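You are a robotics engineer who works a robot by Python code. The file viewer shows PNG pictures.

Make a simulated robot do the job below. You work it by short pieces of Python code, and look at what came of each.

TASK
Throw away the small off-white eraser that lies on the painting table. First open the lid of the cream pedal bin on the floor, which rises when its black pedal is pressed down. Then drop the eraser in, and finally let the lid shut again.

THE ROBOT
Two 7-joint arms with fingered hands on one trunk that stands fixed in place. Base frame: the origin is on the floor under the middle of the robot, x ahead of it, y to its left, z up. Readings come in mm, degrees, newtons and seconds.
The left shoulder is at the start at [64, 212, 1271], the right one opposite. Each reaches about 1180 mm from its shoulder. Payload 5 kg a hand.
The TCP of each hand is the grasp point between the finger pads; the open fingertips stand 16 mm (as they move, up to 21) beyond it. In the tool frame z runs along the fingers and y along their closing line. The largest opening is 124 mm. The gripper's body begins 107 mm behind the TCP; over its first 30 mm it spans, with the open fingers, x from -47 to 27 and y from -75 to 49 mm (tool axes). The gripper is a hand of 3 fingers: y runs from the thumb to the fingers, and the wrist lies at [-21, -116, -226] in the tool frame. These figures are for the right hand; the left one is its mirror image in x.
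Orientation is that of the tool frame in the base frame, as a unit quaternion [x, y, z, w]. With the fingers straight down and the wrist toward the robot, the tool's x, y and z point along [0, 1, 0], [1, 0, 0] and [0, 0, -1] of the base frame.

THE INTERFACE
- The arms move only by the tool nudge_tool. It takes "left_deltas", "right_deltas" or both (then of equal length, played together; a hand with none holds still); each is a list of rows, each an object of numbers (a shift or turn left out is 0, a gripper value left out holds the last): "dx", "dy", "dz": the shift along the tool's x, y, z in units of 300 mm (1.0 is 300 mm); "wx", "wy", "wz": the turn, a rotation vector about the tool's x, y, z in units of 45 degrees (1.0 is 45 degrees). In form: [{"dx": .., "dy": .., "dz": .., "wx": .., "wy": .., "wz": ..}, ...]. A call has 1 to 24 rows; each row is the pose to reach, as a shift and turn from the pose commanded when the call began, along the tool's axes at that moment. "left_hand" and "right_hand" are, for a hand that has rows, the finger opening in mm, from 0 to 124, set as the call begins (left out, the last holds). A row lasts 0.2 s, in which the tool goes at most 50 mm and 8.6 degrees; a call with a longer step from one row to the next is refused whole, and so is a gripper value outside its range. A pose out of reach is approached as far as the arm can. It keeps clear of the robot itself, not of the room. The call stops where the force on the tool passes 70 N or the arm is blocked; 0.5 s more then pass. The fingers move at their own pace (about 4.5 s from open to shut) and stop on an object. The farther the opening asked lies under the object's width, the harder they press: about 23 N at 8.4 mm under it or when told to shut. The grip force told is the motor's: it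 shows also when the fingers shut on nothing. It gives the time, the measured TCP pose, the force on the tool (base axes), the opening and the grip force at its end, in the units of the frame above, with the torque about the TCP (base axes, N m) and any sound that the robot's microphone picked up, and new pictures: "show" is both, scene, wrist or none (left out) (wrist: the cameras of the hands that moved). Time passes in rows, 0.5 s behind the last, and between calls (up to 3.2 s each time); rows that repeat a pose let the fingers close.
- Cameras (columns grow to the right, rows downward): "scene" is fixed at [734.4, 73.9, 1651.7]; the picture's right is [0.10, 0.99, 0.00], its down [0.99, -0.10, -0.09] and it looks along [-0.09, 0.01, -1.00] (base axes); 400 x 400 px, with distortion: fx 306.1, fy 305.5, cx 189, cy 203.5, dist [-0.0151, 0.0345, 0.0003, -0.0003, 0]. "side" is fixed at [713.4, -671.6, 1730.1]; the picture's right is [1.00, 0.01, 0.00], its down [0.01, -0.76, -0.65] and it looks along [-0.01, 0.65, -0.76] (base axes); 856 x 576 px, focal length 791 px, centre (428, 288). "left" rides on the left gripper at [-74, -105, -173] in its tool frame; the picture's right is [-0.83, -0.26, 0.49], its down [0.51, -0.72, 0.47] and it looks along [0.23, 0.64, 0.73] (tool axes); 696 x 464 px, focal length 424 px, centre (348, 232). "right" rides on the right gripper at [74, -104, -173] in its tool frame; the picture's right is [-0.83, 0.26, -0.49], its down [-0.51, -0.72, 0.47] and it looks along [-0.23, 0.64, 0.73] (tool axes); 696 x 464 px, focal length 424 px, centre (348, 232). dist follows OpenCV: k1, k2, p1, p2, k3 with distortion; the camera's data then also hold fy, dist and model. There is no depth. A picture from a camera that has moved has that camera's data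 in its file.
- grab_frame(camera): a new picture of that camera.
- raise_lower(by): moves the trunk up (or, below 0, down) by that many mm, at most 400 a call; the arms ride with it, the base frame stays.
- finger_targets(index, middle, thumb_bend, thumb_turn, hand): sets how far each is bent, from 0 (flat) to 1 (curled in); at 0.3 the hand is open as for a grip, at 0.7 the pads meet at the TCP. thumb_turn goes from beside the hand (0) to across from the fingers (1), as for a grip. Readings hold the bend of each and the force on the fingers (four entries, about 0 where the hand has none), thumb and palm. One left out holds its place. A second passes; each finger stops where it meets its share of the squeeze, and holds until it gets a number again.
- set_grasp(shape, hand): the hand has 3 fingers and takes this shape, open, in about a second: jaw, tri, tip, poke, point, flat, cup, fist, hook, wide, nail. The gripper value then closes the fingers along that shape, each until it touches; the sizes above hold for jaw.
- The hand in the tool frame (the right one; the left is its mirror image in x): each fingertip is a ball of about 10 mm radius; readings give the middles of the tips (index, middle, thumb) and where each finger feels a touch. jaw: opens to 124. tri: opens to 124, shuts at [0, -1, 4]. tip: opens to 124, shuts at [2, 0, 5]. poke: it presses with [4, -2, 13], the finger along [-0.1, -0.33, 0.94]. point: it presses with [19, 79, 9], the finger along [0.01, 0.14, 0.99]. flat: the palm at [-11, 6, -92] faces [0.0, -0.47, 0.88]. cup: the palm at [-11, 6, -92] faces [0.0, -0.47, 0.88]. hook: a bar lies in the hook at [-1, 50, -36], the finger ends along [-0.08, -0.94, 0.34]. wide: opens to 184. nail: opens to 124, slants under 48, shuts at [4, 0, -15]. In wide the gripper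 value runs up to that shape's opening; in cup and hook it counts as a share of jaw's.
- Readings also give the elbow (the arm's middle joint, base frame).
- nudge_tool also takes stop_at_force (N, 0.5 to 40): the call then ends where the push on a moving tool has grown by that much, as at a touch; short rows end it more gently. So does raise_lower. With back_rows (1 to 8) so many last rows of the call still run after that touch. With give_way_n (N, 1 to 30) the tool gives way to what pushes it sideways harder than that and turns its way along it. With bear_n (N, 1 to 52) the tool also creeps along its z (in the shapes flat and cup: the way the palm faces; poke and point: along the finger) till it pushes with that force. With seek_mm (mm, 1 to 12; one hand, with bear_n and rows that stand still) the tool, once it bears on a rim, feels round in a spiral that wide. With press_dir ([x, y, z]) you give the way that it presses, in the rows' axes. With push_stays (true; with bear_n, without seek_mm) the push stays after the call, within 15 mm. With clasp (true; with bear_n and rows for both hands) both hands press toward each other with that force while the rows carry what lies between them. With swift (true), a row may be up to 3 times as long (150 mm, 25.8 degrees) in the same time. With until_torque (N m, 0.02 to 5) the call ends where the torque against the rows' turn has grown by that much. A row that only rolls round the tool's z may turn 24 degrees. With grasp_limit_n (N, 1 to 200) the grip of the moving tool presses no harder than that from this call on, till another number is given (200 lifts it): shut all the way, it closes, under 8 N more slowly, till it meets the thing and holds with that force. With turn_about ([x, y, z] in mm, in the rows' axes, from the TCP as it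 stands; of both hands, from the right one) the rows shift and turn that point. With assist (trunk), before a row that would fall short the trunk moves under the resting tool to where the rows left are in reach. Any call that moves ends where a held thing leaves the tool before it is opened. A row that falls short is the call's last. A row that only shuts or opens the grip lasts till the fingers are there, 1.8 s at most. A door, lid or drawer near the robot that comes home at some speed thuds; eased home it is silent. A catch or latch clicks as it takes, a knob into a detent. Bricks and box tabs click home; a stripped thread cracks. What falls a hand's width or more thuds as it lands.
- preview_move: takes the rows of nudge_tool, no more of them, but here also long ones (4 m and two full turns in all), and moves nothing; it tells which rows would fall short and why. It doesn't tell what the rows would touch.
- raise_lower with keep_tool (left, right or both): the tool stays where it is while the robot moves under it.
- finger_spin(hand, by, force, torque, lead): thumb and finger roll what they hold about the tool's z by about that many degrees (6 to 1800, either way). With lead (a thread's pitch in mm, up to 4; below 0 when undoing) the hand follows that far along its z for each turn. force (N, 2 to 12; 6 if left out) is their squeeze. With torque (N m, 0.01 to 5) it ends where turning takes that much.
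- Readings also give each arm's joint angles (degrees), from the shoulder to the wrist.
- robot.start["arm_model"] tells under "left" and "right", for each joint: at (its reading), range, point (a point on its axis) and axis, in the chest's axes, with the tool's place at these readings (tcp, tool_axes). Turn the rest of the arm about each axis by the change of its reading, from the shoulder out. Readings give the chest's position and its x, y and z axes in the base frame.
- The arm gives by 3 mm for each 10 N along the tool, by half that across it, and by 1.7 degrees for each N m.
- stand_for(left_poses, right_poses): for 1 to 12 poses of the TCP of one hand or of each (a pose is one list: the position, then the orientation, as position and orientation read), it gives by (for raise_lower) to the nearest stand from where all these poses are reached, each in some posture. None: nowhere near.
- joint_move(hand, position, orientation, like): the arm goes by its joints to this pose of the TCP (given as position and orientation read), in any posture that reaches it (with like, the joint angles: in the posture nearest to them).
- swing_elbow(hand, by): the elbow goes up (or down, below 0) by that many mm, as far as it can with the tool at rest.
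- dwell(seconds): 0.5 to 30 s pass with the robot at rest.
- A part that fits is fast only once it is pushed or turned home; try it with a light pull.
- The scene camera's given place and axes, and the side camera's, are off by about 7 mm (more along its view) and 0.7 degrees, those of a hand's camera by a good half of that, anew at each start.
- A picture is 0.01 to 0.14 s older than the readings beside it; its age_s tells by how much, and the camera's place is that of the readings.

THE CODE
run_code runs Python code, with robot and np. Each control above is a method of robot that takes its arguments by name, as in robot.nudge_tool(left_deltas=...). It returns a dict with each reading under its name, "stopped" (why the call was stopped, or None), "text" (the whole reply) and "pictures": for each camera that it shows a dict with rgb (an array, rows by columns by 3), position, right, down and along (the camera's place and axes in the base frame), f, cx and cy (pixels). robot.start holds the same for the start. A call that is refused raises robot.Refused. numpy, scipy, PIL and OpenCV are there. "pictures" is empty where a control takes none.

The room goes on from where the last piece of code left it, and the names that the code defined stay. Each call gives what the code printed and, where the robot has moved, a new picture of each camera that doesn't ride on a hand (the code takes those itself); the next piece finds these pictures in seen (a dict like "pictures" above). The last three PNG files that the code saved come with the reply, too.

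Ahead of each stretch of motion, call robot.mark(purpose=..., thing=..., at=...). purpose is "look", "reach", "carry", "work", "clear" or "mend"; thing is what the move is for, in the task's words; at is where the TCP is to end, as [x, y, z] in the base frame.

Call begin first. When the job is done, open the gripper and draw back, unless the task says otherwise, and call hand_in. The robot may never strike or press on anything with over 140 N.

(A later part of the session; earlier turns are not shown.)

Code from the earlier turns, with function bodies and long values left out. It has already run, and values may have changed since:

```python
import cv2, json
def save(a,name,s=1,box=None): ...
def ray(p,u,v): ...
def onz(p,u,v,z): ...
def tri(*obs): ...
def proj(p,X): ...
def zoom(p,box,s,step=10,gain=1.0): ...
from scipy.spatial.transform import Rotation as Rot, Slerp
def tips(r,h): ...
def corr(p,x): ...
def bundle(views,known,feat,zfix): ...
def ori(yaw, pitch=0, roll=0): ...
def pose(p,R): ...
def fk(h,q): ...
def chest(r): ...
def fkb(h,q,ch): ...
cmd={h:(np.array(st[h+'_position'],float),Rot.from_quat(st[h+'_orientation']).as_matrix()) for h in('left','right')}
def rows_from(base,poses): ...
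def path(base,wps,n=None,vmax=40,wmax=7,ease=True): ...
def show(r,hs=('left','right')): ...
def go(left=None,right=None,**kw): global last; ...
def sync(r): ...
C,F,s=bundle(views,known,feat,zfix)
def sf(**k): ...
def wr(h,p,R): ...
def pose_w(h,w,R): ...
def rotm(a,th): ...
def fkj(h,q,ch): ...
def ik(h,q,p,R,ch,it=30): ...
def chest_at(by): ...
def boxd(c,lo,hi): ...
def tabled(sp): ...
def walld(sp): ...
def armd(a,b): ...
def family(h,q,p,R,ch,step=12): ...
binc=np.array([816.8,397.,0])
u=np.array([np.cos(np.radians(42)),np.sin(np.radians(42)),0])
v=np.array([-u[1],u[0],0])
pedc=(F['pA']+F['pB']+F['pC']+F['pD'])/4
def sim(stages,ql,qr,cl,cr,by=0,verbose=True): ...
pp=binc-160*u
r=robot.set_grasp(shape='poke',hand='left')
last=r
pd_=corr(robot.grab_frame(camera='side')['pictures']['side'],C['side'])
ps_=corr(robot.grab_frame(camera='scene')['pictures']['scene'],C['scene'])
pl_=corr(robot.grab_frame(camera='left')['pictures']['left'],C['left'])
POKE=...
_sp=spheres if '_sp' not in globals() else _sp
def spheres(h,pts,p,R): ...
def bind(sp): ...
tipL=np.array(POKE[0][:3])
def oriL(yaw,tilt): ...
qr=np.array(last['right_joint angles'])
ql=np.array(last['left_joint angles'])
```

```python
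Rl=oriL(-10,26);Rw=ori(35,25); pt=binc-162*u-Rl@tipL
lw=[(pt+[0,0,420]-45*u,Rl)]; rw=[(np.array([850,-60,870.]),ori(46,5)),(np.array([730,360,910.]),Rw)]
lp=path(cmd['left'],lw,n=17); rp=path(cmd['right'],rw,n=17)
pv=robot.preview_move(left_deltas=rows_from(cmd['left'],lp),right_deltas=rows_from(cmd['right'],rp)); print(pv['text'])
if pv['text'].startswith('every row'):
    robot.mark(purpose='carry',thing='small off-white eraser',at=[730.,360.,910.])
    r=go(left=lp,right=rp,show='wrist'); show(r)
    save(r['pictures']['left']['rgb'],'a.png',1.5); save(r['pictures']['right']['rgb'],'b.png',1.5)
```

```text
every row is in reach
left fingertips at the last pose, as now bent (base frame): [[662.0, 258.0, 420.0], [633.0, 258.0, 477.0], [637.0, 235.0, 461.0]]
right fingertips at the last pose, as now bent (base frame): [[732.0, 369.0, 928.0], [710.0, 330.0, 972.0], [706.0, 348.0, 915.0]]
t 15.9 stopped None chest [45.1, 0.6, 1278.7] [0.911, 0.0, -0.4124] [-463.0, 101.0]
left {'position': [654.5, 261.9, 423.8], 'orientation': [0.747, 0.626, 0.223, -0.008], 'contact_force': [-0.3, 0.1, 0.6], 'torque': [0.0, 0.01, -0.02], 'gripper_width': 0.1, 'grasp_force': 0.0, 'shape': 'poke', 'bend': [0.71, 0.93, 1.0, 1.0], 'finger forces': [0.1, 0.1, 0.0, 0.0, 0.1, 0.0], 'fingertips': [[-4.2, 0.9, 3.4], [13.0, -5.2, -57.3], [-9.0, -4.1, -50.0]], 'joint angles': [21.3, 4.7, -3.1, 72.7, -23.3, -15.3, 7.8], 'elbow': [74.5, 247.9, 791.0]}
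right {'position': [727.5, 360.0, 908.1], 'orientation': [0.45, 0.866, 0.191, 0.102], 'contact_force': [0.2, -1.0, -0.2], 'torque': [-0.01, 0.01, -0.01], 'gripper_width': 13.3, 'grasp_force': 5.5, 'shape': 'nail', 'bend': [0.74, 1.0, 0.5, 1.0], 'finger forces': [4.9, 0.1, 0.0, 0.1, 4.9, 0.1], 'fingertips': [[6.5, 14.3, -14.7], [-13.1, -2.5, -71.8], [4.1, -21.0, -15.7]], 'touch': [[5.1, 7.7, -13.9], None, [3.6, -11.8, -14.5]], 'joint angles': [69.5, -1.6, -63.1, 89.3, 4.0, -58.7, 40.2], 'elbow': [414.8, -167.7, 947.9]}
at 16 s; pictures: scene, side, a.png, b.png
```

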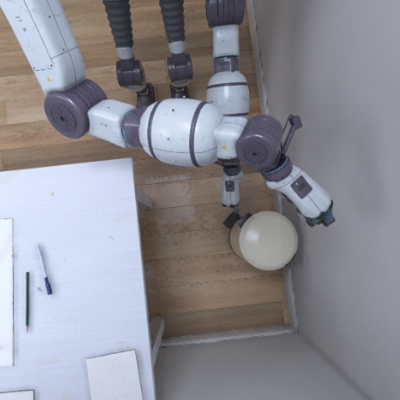

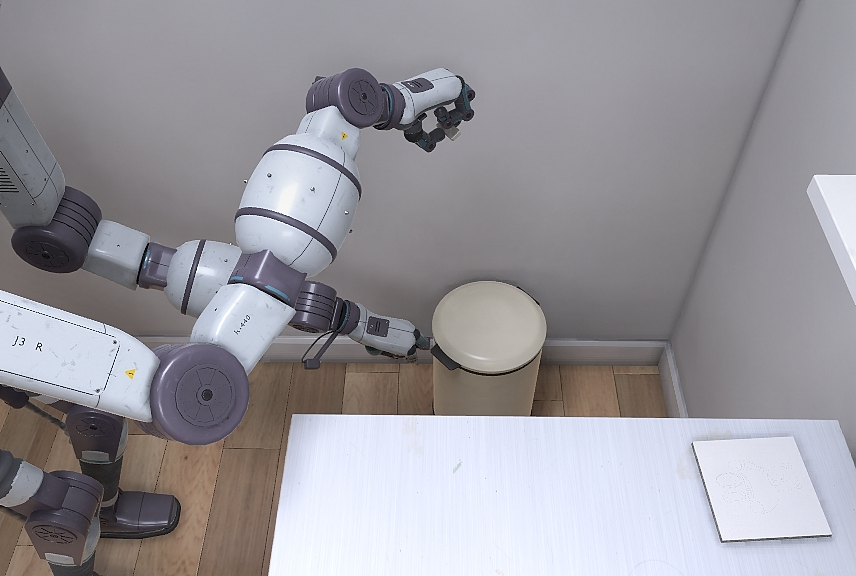

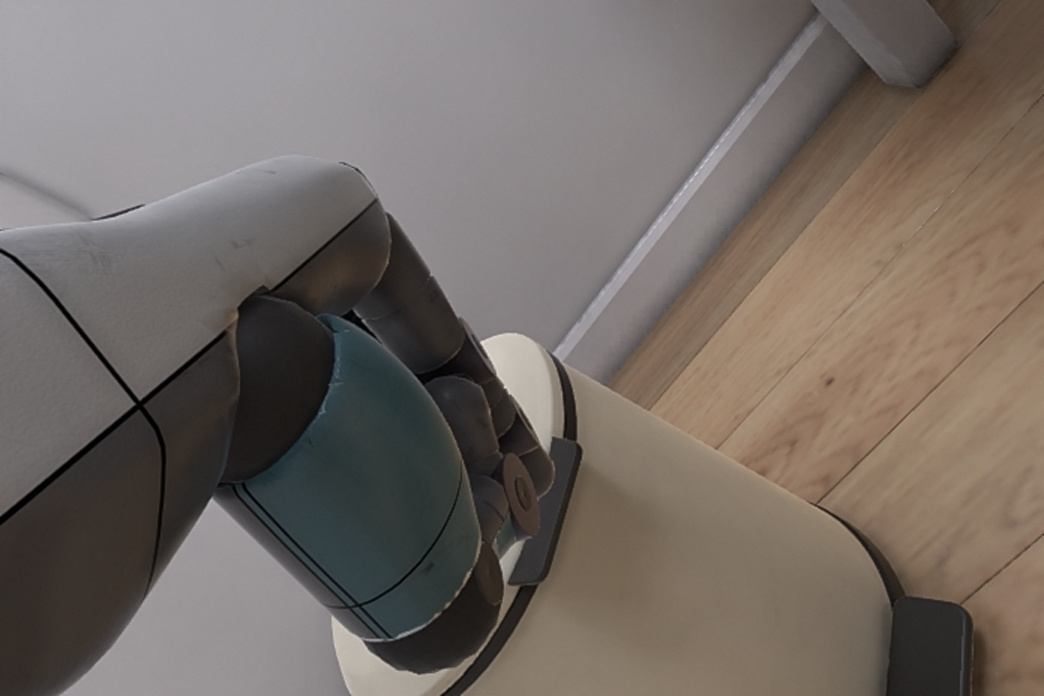

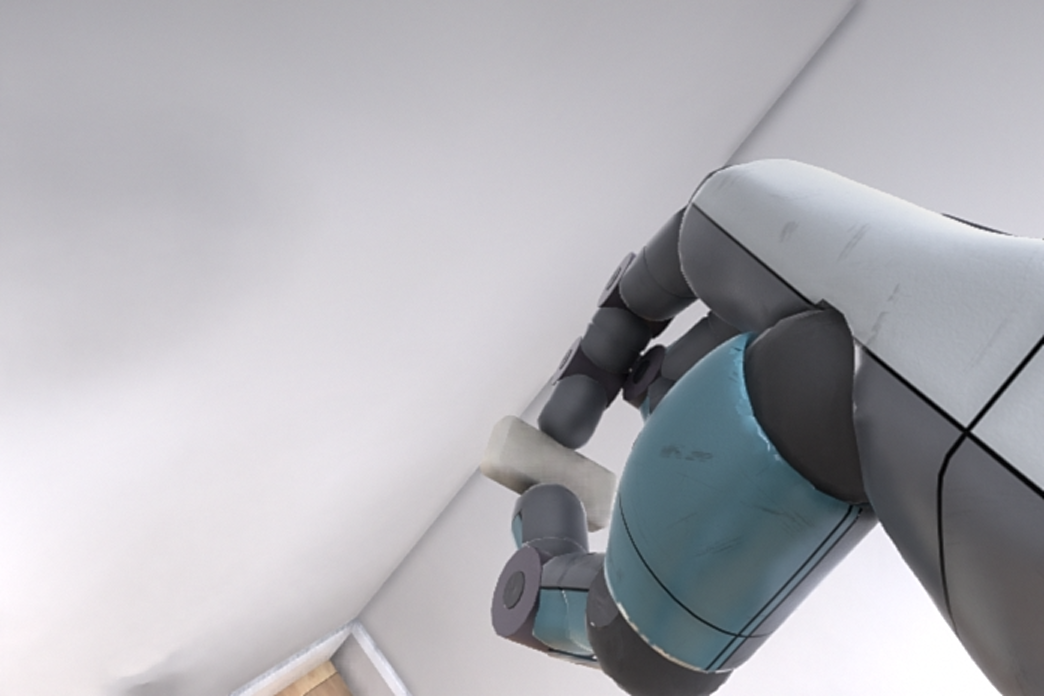

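```python
rA=r
qr=np.array(last['right_joint angles']); ql=np.array(last['left_joint angles'])
POKE[0]=(-4.2,0.9,3.4,10); tipL=np.array(POKE[0][:3]); pt=binc-162*u-Rl@tipL
for q,pts in family('right',qr,*cmd['right'],chest(rA),10):
    if pts[3][2]>960: continue
    print(q.round(),pts[3].round())
    sim([('B',None,None,-310),('C',[(pt+[0,0,25],Rl)],None,-310),('D',None,[(binc-20*u+[0,0,410],Rw)],-310)],ql,q,cmd['left'],cmd['right'])
LA=r['pictures']['left']; LA2=corr(LA,C['left'])
for n in('pA','pB','pC','pD','tA','tB','k1'): print(n,proj(LA2,F[n]).round(1))
save(zoom(LA,(320,210,696,464),3,20,1.5),'a.png')
```

```text
[ 46. -23. -33.  89.  -7. -58.   1.] [254. -10. 879.]
  B table,wallL,wallR,arms,binL,binR,eL,eR [140. 225. 155. 152.  34. 227.  -0.  -0.] elbL [ 74. 244. 486.] elbR [263.  -5. 548.] [ 36.   4.  -2.  80. -25. -15.   8.] [ 61. -23. -37.  98. -12. -61.   0.]
  C table,wallL,wallR,arms,binL,binR,eL,eR [154. 216. 155. 107.   8. 227.  -0.  -0.] elbL [170. 226. 483.] elbR [263.  -5. 548.] [ 48.   1.   6.  56. -30.  -0.   6.] [ 61. -23. -37.  98. -12. -61.   0.]
  D table,wallL,wallR,arms,binL,binR,eL,eR [147. 216. 132. 108.   8.  37.  -0.  -0.] elbL [170. 226. 483.] elbR [299. -19. 554.] [ 48.   1.   6.  56. -30.  -0.   6.] [ 66. -21. -33.  69. -10. -34.   4.]
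[ 50. -18. -38.  89.  -5. -58.   7.] [280. -41. 878.]
  B table,wallL,wallR,arms,binL,binR,eL,eR [125. 225. 155. 162.  34. 227.  -0.  -0.] elbL [ 74. 244. 486.] elbR [275. -18. 545.] [ 36.   4.  -2.  80. -25. -15.   8.] [ 63. -21. -38.  98. -11. -61.   3.]
  C table,wallL,wallR,arms,binL,binR,eL,eR [148. 216. 155. 123.   8. 227.  -0.  -0.] elbL [170. 226. 483.] elbR [275. -18. 545.] [ 48.   1.   6.  56. -30.  -0.   6.] [ 63. -21. -38.  98. -11. -61.   3.]
  D table,wallL,wallR,arms,binL,binR,eL,eR [139. 216. 132. 124.   8.  37.  -0.  -0.] elbL [170. 226. 483.] elbR [307. -28. 552.] [ 48.   1.   6.  56. -30.  -0.   6.] [ 67. -20. -35.  69. -10. -35.   7.]
[ 53. -14. -42.  89.  -3. -59.  14.] [307. -71. 882.]
  B table,wallL,wallR,arms,binL,binR,eL,eR [101. 225. 155. 180.  34. 227.  -0.  -0.] elbL [ 74. 244. 486.] elbR [304. -48. 543.] [ 36.   4.  -2.  80. -25. -15.   8.] [ 66. -17. -42.  98. -10. -62.  10.]
  C table,wallL,wallR,arms,binL,binR,eL,eR [130. 216. 155. 161.   8. 227.  -0.  -0.] elbL [170. 226. 483.] elbR [304. -48. 543.] [ 48.   1.   6.  56. -30.  -0.   6.] [ 66. -17. -42.  98. -10. -62.  10.]
  D table,wallL,wallR,arms,binL,binR,eL,eR [118. 216. 132. 145.   8.  37.  -0.  -0.] elbL [170. 226. 483.] elbR [325. -49. 552.] [ 48.   1.   6.  56. -30.  -0.   6.] [ 69. -17. -40.  69. -11. -35.  14.]
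[ 57. -10. -47.  89.  -1. -59.  21.] [335. -99. 891.]
  B table,wallL,wallR,arms,binL,binR,eL,eR [ 72. 225. 155. 199.  34. 227.  -0.  -0.] elbL [ 74. 244. 486.] elbR [335. -78. 546.] [ 36.   4.  -2.  80. -25. -15.   8.] [ 70. -13. -46.  98.  -8. -63.  16.]
  C table,wallL,wallR,arms,binL,binR,eL,eR [105. 216. 155. 194.   8. 227.  -0.  -0.] elbL [170. 226. 483.] elbR [335. -78. 546.] [ 48.   1.   6.  56. -30.  -0.   6.] [ 70. -13. -46.  98.  -8. -63.  16.]
  D table,wallL,wallR,arms,binL,binR,eL,eR [ 94. 216. 132. 153.   8.  37.  -0.  -0.] elbL [170. 226. 483.] elbR [345. -69. 554.] [ 48.   1.   6.  56. -30.  -0.   6.] [ 72. -14. -45.  69. -11. -36.  21.]
[ 61.  -7. -52.  89.   1. -59.  27.] [ 362. -124.  905.]
  B table,wallL,wallR,arms,binL,binR,eL,eR [ 44. 225. 155. 217.  34. 227.  -0.  -0.] elbL [ 74. 244. 486.] elbR [ 366. -105.  554.] [ 36.   4.  -2.  80. -25. -15.   8.] [ 74.  -9. -51.  98.  -6. -64.  23.]
  C table,wallL,wallR,arms,binL,binR,eL,eR [ 70. 216. 155. 216.   8. 227.  -0.  -0.] elbL [170. 226. 483.] elbR [ 366. -105.  554.] [ 48.   1.   6.  56. -30.  -0.   6.] [ 74.  -9. -51.  98.  -6. -64.  23.]
  D table,wallL,wallR,arms,binL,binR,eL,eR [ 69. 216. 132. 163.   8.  37.  -0.  -0.] elbL [170. 226. 483.] elbR [365. -88. 559.] [ 48.   1.   6.  56. -30.  -0.   6.] [ 75. -12. -50.  69. -10. -37.  27.]
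[ 65.  -4. -58.  89.   2. -59.  34.] [ 388. -147.  924.]
  B table,wallL,wallR,arms,binL,binR,eL,eR [ 17. 225. 155. 237.  34. 227.  -0.  -0.] elbL [ 74. 244. 486.] elbR [ 396. -130.  568.] [ 36.   4.  -2.  80. -25. -15.   8.] [ 79.  -6. -55.  98.  -4. -64.  29.]
  C table,wallL,wallR,arms,binL,binR,eL,eR [ 37. 216. 155. 232.   8. 227.  -0.  -0.] elbL [170. 226. 483.] elbR [ 396. -130.  568.] [ 48.   1.   6.  56. -30.  -0.   6.] [ 79.  -6. -55.  98.  -4. -64.  29.]
  D table,wallL,wallR,arms,binL,binR,eL,eR [ 38. 216. 132. 174.   8.  37.  -0.  -0.] elbL [170. 226. 483.] elbR [ 387. -105.  567.] [ 48.   1.   6.  56. -30.  -0.   6.] [ 78.  -9. -55.  69. -10. -38.  34.]
[ 70.  -2. -63.  89.   4. -58.  40.] [ 414. -166.  946.]
  B table,wallL,wallR,arms,binL,binR,eL,eR [ -8. 225. 155. 255.  34. 227.  -0.  -0.] elbL [ 74. 244. 486.] elbR [ 427. -152.  585.] [ 36.   4.  -2.  80. -25. -15.   8.] [ 83.  -3. -60.  98.  -3. -65.  36.]
  C table,wallL,wallR,arms,binL,binR,eL,eR [  7. 216. 155. 247.   8. 227.  -0.  -0.] elbL [170. 226. 483.] elbR [ 427. -152.  585.] [ 48.   1.   6.  56. -30.  -0.   6.] [ 83.  -3. -60.  98.  -3. -65.  36.]
  D table,wallL,wallR,arms,binL,binR,eL,eR [  8. 216. 132. 185.   8.  37.  -0.  -0.] elbL [170. 226. 483.] elbR [ 408. -120.  578.] [ 48.   1.   6.  56. -30.  -0.   6.] [ 81.  -7. -61.  69. -10. -38.  41.]
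pA [643.6 508.7]
pB [646.3 404.2]
pC [592.2 491.5]
pD [595.4 396.2]
tA [362.1 387.9]
tB [388.2 297.4]
k1 [552.5 254.6]
at 16 s; pictures: a.png
```

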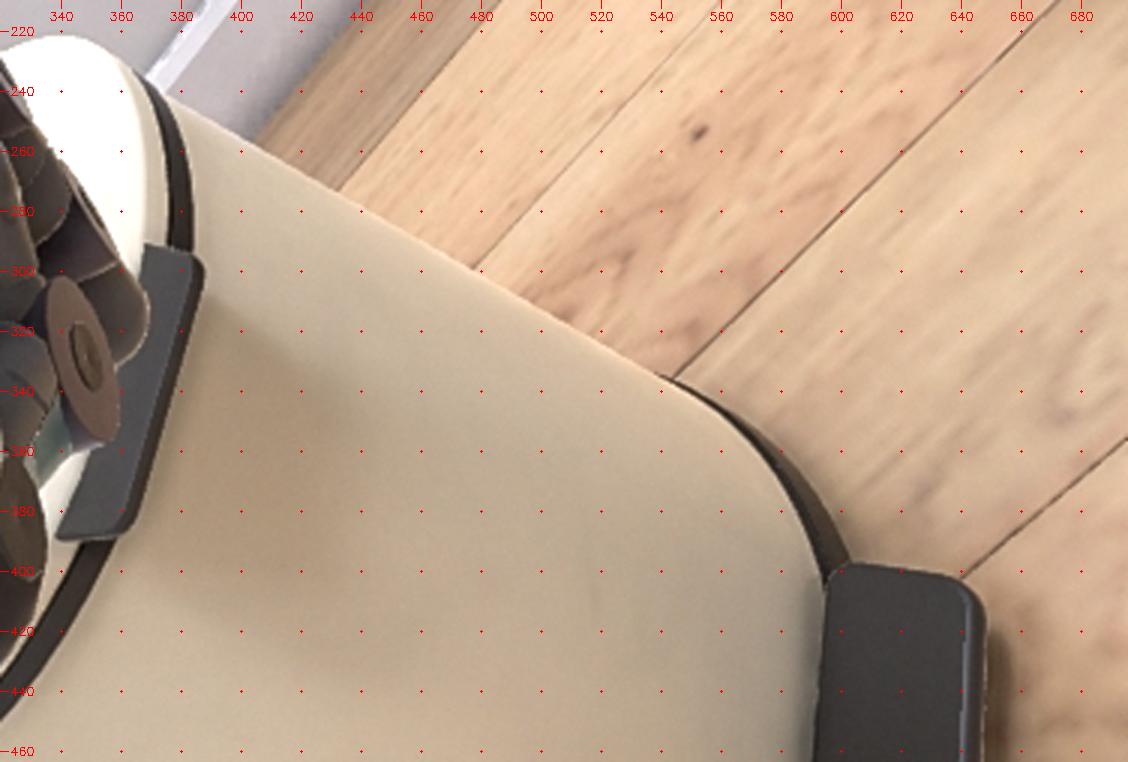

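```python
robot.mark(purpose='carry',thing='small off-white eraser',at=[730.,360.,600.])
r=robot.swing_elbow(hand='right',by=-64); last=r; show(r); print(r['text'][:300])
```

```text
t 17.3 stopped None chest [45.6, 0.3, 1278.7] [0.9109, 0.0, -0.4127] [-463.0, 101.0]
left {'position': [654.8, 262.1, 424.1], 'orientation': [0.747, 0.626, 0.222, -0.007], 'contact_force': [0.5, 1.0, 0.3], 'torque': [0.04, 0.01, 0.0], 'gripper_width': 0.1, 'grasp_force': 0.1, 'shape': 'poke', 'bend': [0.71, 0.93, 1.0, 1.0], 'finger forces': [0.1, 0.0, 0.0, 0.0, 0.1, 0.0], 'fingertips': [[-4.2, 0.9, 3.4], [13.0, -5.2, -57.3], [-9.0, -4.1, -50.0]], 'joint angles': [21.3, 4.7, -3.1, 72.7, -23.2, -15.4, 7.8], 'elbow': [74.5, 247.9, 791.0]}
right {'position': [728.4, 358.1, 909.4], 'orientation': [0.45, 0.867, 0.191, 0.1], 'contact_force': [-1.1, 0.0, 0.1], 'torque': [-0.01, 0.02, 0.0], 'gripper_width': 13.5, 'grasp_force': 6.4, 'shape': 'nail', 'bend': [0.73, 1.0, 0.5, 1.0], 'finger forces': [5.2, 0.0, 0.0, 0.0, 5.5, 0.0], 'fingertips': [[4.9, 15.6, -13.5], [-13.1, -2.5, -71.8], [2.9, -21.2, -15.7]], 'touch': [[3.1, 8.3, -11.6], None, [3.6, -12.7, -14.0]], 'joint angles': [54.5, -12.5, -44.5, 89.2, -2.5, -58.8, 16.7], 'elbow': [315.2, -81.4, 883.2]}
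time_s: 17.3
left_position: [654.8, 262.1, 424.1]
left_orientation: [0.747, 0.626, 0.222, -0.007]
left_contact_force: [0.5, 1.0, 0.3]
left_torque: [0.04, 0.01, 0.0]
left_gripper_width: 0.1
left_grasp_force: 0.1
left_shape: poke
left_bend: [0.71, 0.93, 1.0, 1.0]
left_finger forces: [0.1, 0.0, 0.0, 0.
at 17 s; pictures: scene, side
```

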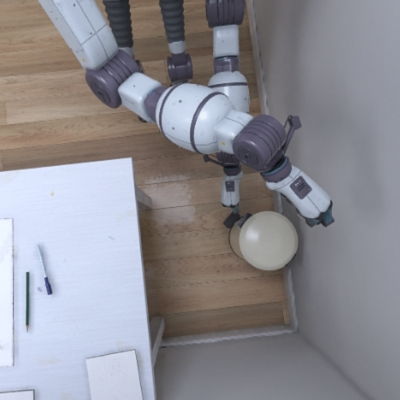

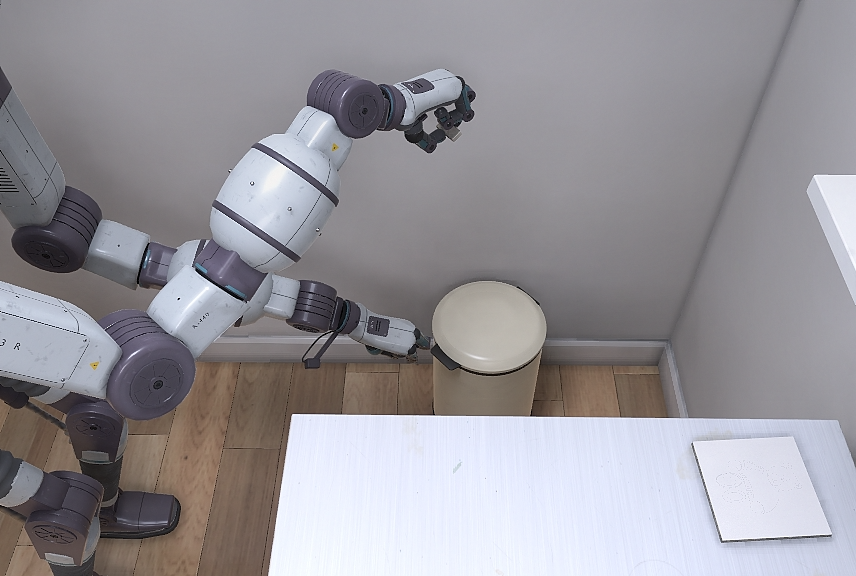

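```python
def clear(r):
    out={}
    sp={}
    for h in('left','right'):
        pts=fkj(h,r[h+'_joint angles'],chest(r))[0]
        sp[h]=spheres(h,pts,np.array(r[h+'_position']),Rot.from_quat(r[h+'_orientation']).as_matrix())
    return dict(table=round(tabled(sp['right'])),wallL=round(walld(sp['left'])),wallR=round(walld(sp['right'])),arms=round(armd(sp['left'],sp['right'])),binL=round(bind(sp['left'])),binR=round(bind(sp['right'])))
robot.mark(purpose='reach',thing='black pedal',at=[655.,262.,114.])
r=robot.raise_lower(by=-130); last=r; show(r); c_=clear(r); print(c_)
if not r['stopped'] and c_['table']>75 and c_['binL']>20 and np.hypot(r['left_position'][0]-655,r['left_position'][1]-262)<10:
    r=robot.raise_lower(by=-180); last=r; show(r); print(clear(r))
sync(r)
LB=robot.grab_frame(camera='left')['pictures']['left']; save(LB['rgb'],'a.png',1.5)
save(robot.grab_frame(camera='right')['pictures']['right']['rgb'],'b.png',1.5)
```

```text
t 19.4 stopped None chest [71.5, 0.3, 1151.6] [0.8347, 0.0001, -0.5507] [-333.0, 231.0]
left {'position': [652.7, 260.2, 295.8], 'orientation': [0.746, 0.626, 0.227, -0.01], 'contact_force': [-0.9, -1.1, -1.2], 'torque': [-0.02, -0.03, -0.02], 'gripper_width': 0.1, 'grasp_force': 0.0, 'shape': 'poke', 'bend': [0.71, 0.93, 1.0, 1.0], 'finger forces': [0.0, 0.0, 0.0, 0.0, 0.0, 0.0], 'fingertips': [[-4.2, 0.9, 3.4], [12.9, -3.6, -56.9], [-9.0, -4.1, -50.0]], 'joint angles': [27.2, 2.3, 0.3, 75.8, -19.2, -14.6, -0.2], 'elbow': [73.0, 234.8, 661.1]}
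right {'position': [728.7, 359.7, 780.3], 'orientation': [0.45, 0.867, 0.191, 0.1], 'contact_force': [0.0, -0.2, -0.9], 'torque': [0.02, -0.01, 0.03], 'gripper_width': 13.5, 'grasp_force': 5.5, 'shape': 'nail', 'bend': [0.73, 1.0, 0.5, 1.0], 'finger forces': [5.3, 0.0, 0.1, 0.0, 5.5, 0.0], 'fingertips': [[4.9, 15.6, -13.5], [-13.1, -2.5, -71.8], [2.9, -21.2, -15.7]], 'touch': [[3.3, 8.6, -13.1], None, [3.4, -12.4, -13.3]], 'joint angles': [54.4, -20.0, -36.8, 92.6, -7.5, -59.4, 4.5], 'elbow': [272.8, -30.7, 737.0]}
{'table': 134, 'wallL': 231, 'wallR': 155, 'arms': 172, 'binL': 35, 'binR': 407}
t 22.2 stopped None chest [115.9, 0.7, 971.3] [0.7362, 0.0, -0.6767] [-153.0, 411.0]
left {'position': [653.3, 260.6, 115.5], 'orientation': [0.747, 0.626, 0.225, -0.01], 'contact_force': [0.1, 0.7, 0.0], 'torque': [-0.01, -0.02, 0.02], 'gripper_width': 0.1, 'grasp_force': 0.1, 'shape': 'poke', 'bend': [0.71, 0.93, 1.0, 1.0], 'finger forces': [0.0, 0.0, 0.0, 0.0, 0.1, 0.0], 'fingertips': [[-4.2, 0.9, 3.4], [12.9, -3.6, -56.9], [-9.0, -4.1, -50.0]], 'joint angles': [31.2, 1.3, 1.7, 81.1, -16.3, -14.4, -4.3], 'elbow': [71.6, 223.4, 480.7]}
right {'position': [729.8, 359.9, 600.4], 'orientation': [0.45, 0.867, 0.191, 0.1], 'contact_force': [0.1, -1.0, 0.3], 'torque': [0.01, 0.01, 0.04], 'gripper_width': 13.3, 'grasp_force': 5.4, 'shape': 'nail', 'bend': [0.74, 1.0, 0.5, 1.0], 'finger forces': [5.5, 0.1, 0.1, 0.1, 5.6, 0.0], 'fingertips': [[4.9, 15.6, -13.5], [-13.1, -2.5, -71.8], [2.9, -21.2, -15.7]], 'touch': [[2.8, 8.7, -11.9], None, [3.4, -12.4, -14.7]], 'joint angles': [56.3, -23.5, -36.2, 98.1, -11.6, -60.9, -0.4], 'elbow': [260.9, -0.1, 545.3]}
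{'table': 156, 'wallL': 234, 'wallR': 155, 'arms': 140, 'binL': 59, 'binR': 227}
at 22 s; pictures: scene, side, a.png, b.png
```

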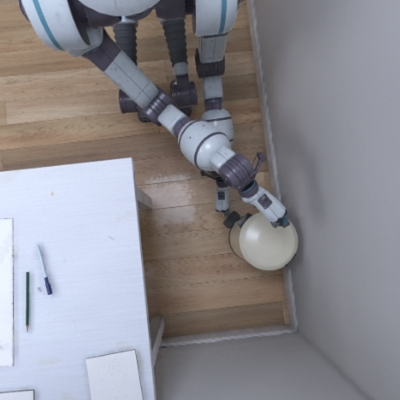

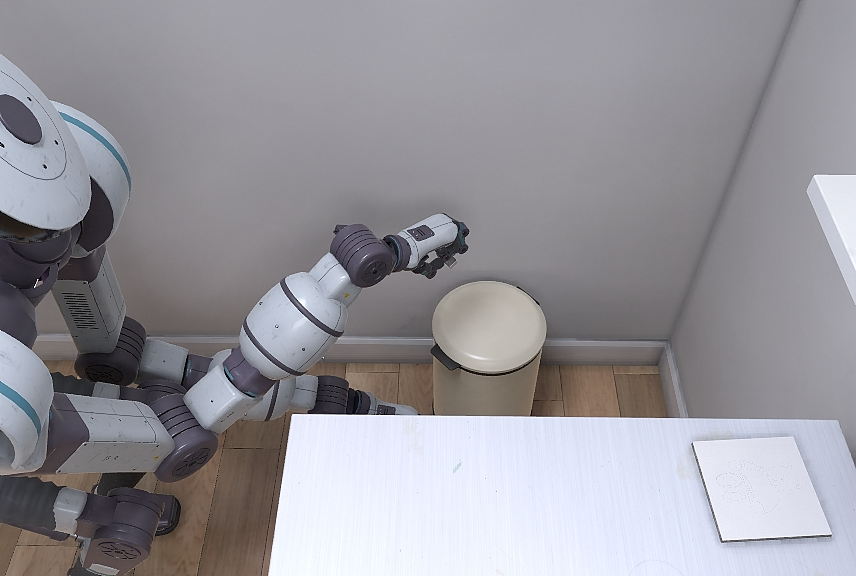

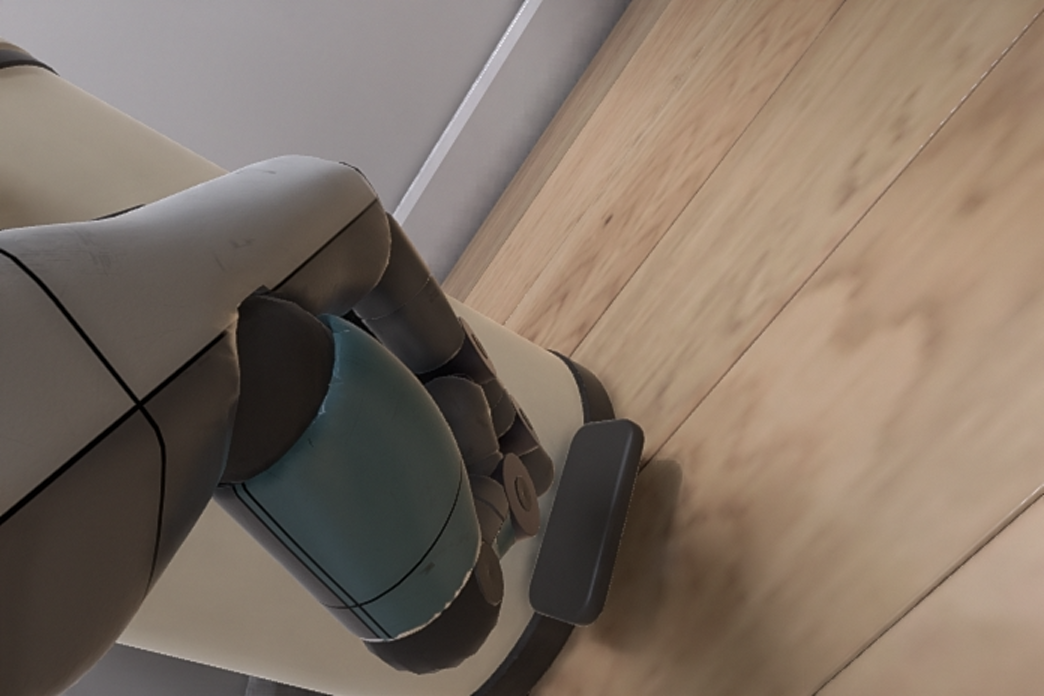

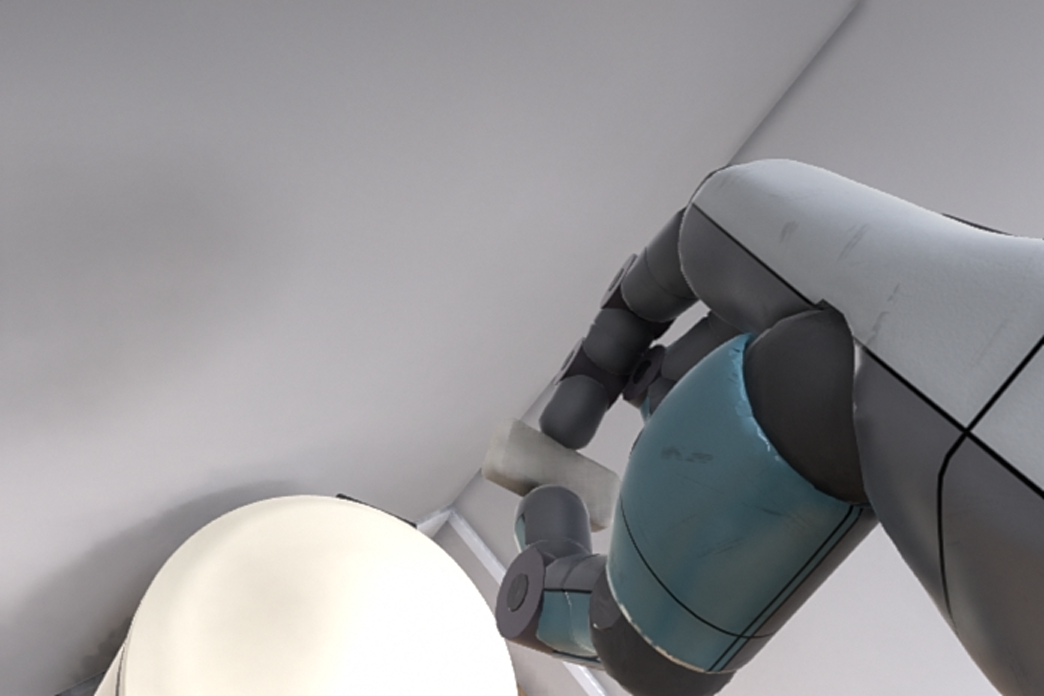

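```python
LB2=corr(LB,C['left'])
for n in('pA','pB','pC','pD','k1'): print(n,proj(LB2,F[n]).round(1))
print('tip',proj(LB2,tips(last,'left')[0]))
save(zoom(LB,(330,220,470,440),5,10,2.0),'a.png')
print(robot.preview_move(left_deltas=rows_from(cmd['left'],[(pt+[0,0,60],Rl),(pt+[0,0,10],Rl)]))['text'])
print(robot.preview_move(right_deltas=rows_from(cmd['right'],[(binc-30*u+[0,0,380],Rw)]))['text'])
```

```text
pA [393.9 419.8]
pB [424.1 280.4]
pC [355.3 407.6]
pD [381.4 284.5]
k1 [402.8 147.2]
tip [350.59123927 315.58866258]
every row is in reach
left fingertips at the last pose, as now bent (base frame): [[697.0, 288.0, 9.0], [674.0, 288.0, 68.0], [674.0, 269.0, 54.0]]
every row is in reach
right fingertips at the last pose, as now bent (base frame): [[797.0, 386.0, 398.0], [775.0, 348.0, 442.0], [771.0, 365.0, 384.0]]
at 22 s; pictures: scene, side, a.png
```

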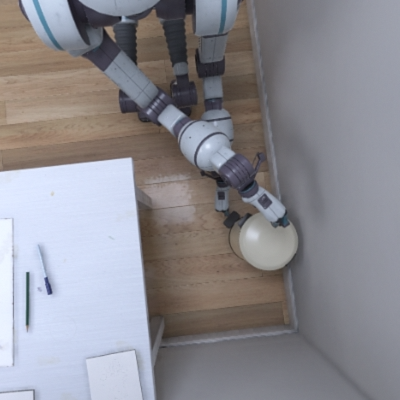

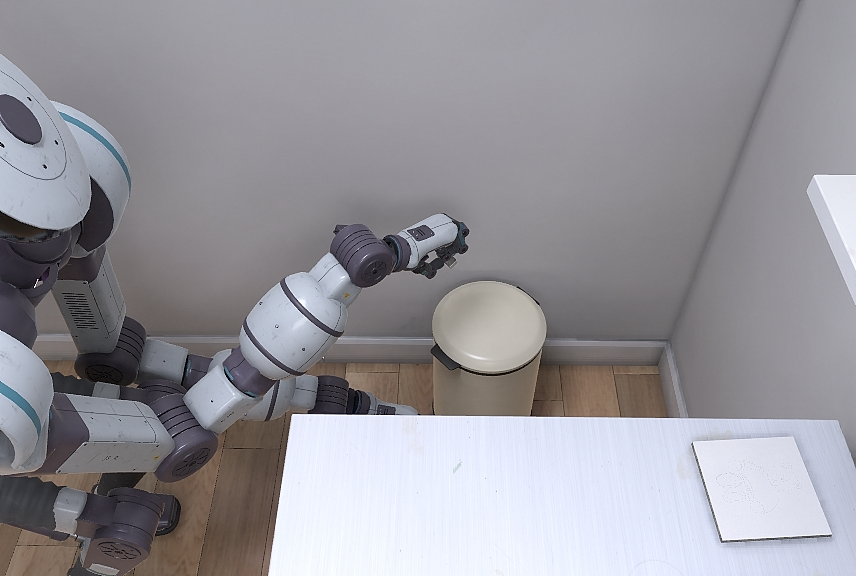

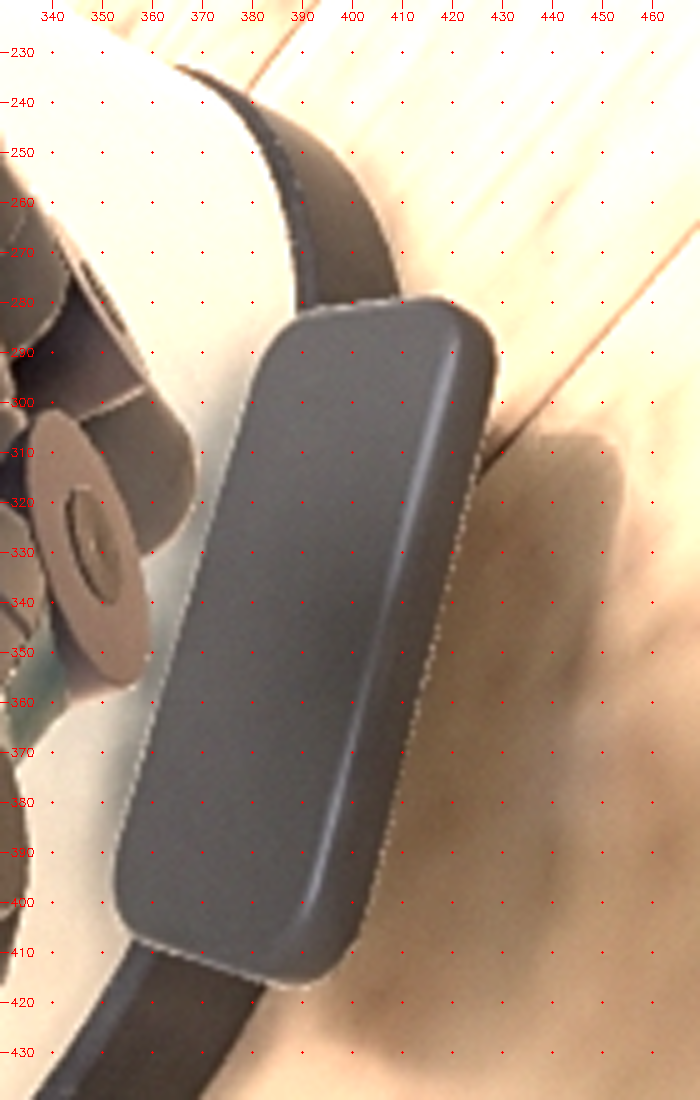

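```python
Rl=oriL(-10,29); pt=binc-160*u-2*v-Rl@tipL
robot.mark(purpose='reach',thing='black pedal',at=[float(x) for x in pt+[0,0,55]])
r=go(left=path(cmd['left'],[(pt+[0,0,73]-8*u,Rl),(pt+[0,0,55],Rl)],n=5),show='wrist'); show(r,['left']); print(clear(r))
save(r['pictures']['left']['rgb'],'c.png',1)
if not r['stopped'] and np.linalg.norm(r['left_contact_force'])<3:
    robot.mark(purpose='work',thing='black pedal',at=[float(x) for x in pt+[0,0,25]])
    r=go(left=[(pt+[0,0,z],Rl) for z in np.linspace(52,25,10)],stop_at_force=25,show='wrist'); print(r['text'])
    save(r['pictures']['left']['rgb'],'a.png',1.5)
    save(robot.grab_frame(camera='right')['pictures']['right']['rgb'],'b.png',1)
```

```text
t 23.7 stopped None chest [116.1, 0.7, 971.2] [0.7361, 0.0, -0.6769] [-153.0, 411.0]
left {'position': [698.0, 292.0, 59.6], 'orientation': [0.742, 0.622, 0.25, -0.006], 'contact_force': [-0.3, -0.2, 1.2], 'torque': [0.04, -0.01, 0.01], 'gripper_width': 0.1, 'grasp_force': 0.0, 'shape': 'poke', 'bend': [0.71, 0.93, 1.0, 1.0], 'finger forces': [0.0, 0.0, 0.1, 0.0, 0.0, 0.0], 'fingertips': [[-4.2, 0.9, 3.4], [12.9, -3.6, -56.9], [-9.0, -4.1, -50.0]], 'joint angles': [40.1, 0.3, 7.0, 63.1, -19.8, -1.9, -5.3], 'elbow': [146.6, 218.8, 477.7]}
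{'table': 156, 'wallL': 221, 'wallR': 156, 'arms': 107, 'binL': 8, 'binR': 227}
time_s: 28.3
left_position: [698.3, 291.9, 34.6]
left_orientation: [0.74, 0.623, 0.253, -0.004]
left_contact_force: [-3.5, 3.2, 16.4]
left_torque: [-0.02, -0.16, 0.0]
left_gripper_width: 0.1
left_grasp_force: 0.0
left_shape: poke
left_bend: [0.7, 0.93, 1.0, 1.0]
left_finger forces: [16.9, 0.0, 0.0, 0.1, 0.0, 0.0]
left_fingertips: [[-4.2, 0.9, 3.4], [12.9, -3.6, -56.9], [-9.0, -5.3, -49.6]]
left_touch: [[-8.0, 7.1, 13.4], -, -]
left_joint angles: [44.6, 15.3, -23.1, 56.1, -84.9, -17.8, 88.6]
left_elbow: [183.0, 322.5, 492.5]
right_position: [727.6, 359.8, 600.5]
right_orientation: [0.45, 0.867, 0.191, 0.1]
right_contact_force: [0.5, 0.8, -0.4]
right_torque: [0.04, -0.02, 0.0]
right_gripper_width: 13.3
right_grasp_force: 6.5
right_shape: nail
right_bend: [0.74, 1.0, 0.5, 1.0]
right_finger forces: [5.6, 0.1, 0.1, 0.0, 5.5, 0.1]
right_fingertips: [[4.9, 15.6, -13.5], [-13.1, -2.5, -71.8], [2.9, -21.2, -15.7]]
right_touch: [[3.2, 8.2, -11.3], -, [2.5, -12.3, -14.9]]
right_joint angles: [56.2, -23.5, -36.2, 98.1, -11.6, -60.9, -0.4]
right_elbow: [260.9, -0.1, 545.3]
left joints allow a turn about the tool's z of: [100.0, -90.0]
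trunk travel left (down, up): [-153.0, 411.0]
chest position: [116.2, -1.5, 971.2]
chest axes: [[0.737, 0.0003, -0.6759], [0.0, 1.0, 0.0005], [0.6759, -0.0003, 0.737]]
heard: click
at 28 s; pictures: scene, side, c.png, a.png, b.png
```

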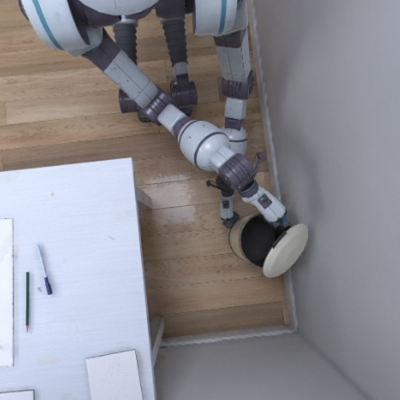

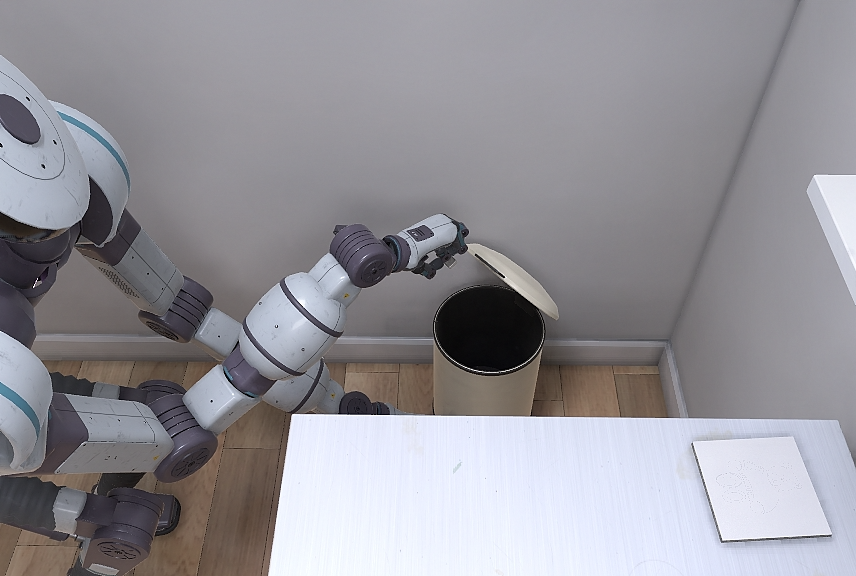

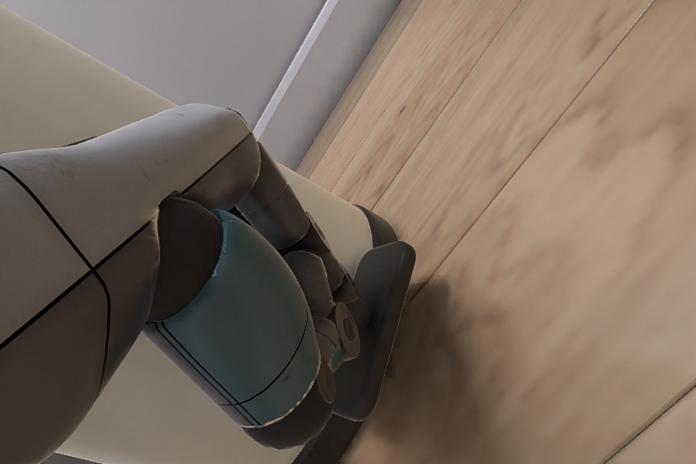

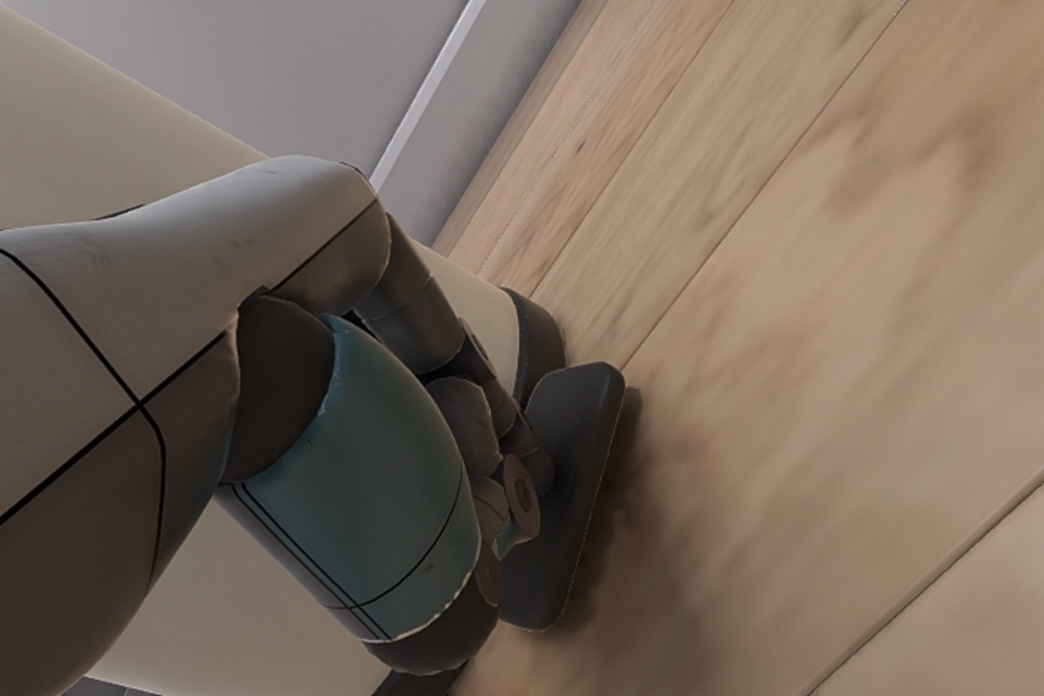

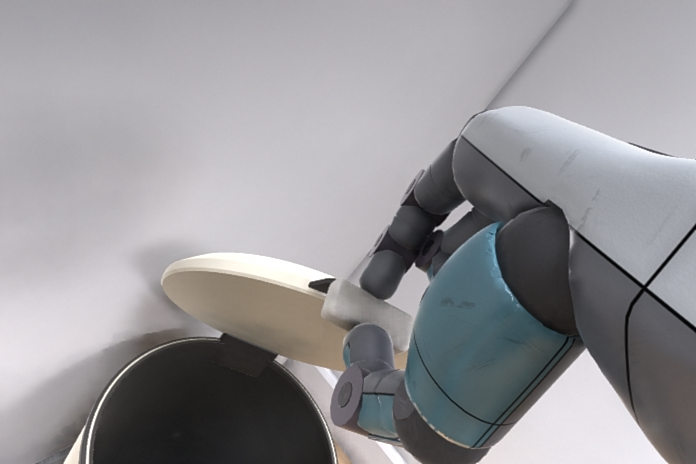

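```python
rP=r
pd_=corr(robot.grab_frame(camera='side')['pictures']['side'],C['side']); ps_=corr(robot.grab_frame(camera='scene')['pictures']['scene'],C['scene']); g=robot.grab_frame(camera='right'); pr_=corr(g['pictures']['right'],C['right'])
print(g['text'][:400])
hinge=binc+125*u+[0,0,348]
def lidpts(a,n=40):
    e=-u*np.cos(np.radians(a))+np.array([0,0,np.sin(np.radians(a))])
    return [hinge+e*(125+126*np.cos(t))+v*126*np.sin(t) for t in np.linspace(0,2*np.pi,n)]+[hinge+e*269+v*k for k in(-33,0,33)]
def over(p,box,s,sets):
    a=zoom(p,box,s,1000)
    for pts,col in sets:
        for X in pts:
            x,y=(proj(p,X)-box[:2]+.5)*s; cv2.circle(a,(int(x),int(y)),2,col,-1)
    return a
rim=[binc+[120*np.cos(t),120*np.sin(t),340] for t in np.linspace(0,2*np.pi,40)]
sets=[(rim,(0,255,0)),(lidpts(55),(255,0,0)),(lidpts(65),(0,0,255))]
save(over(pd_,(410,210,580,400),5,sets),'a.png'); save(over(ps_,(210,190,320,290),8,sets),'b.png'); save(over(pr_,(50,220,450,464),2.5,sets),'c.png')
```

```text
taken
at 28 s; pictures: a.png, b.png, c.png
```

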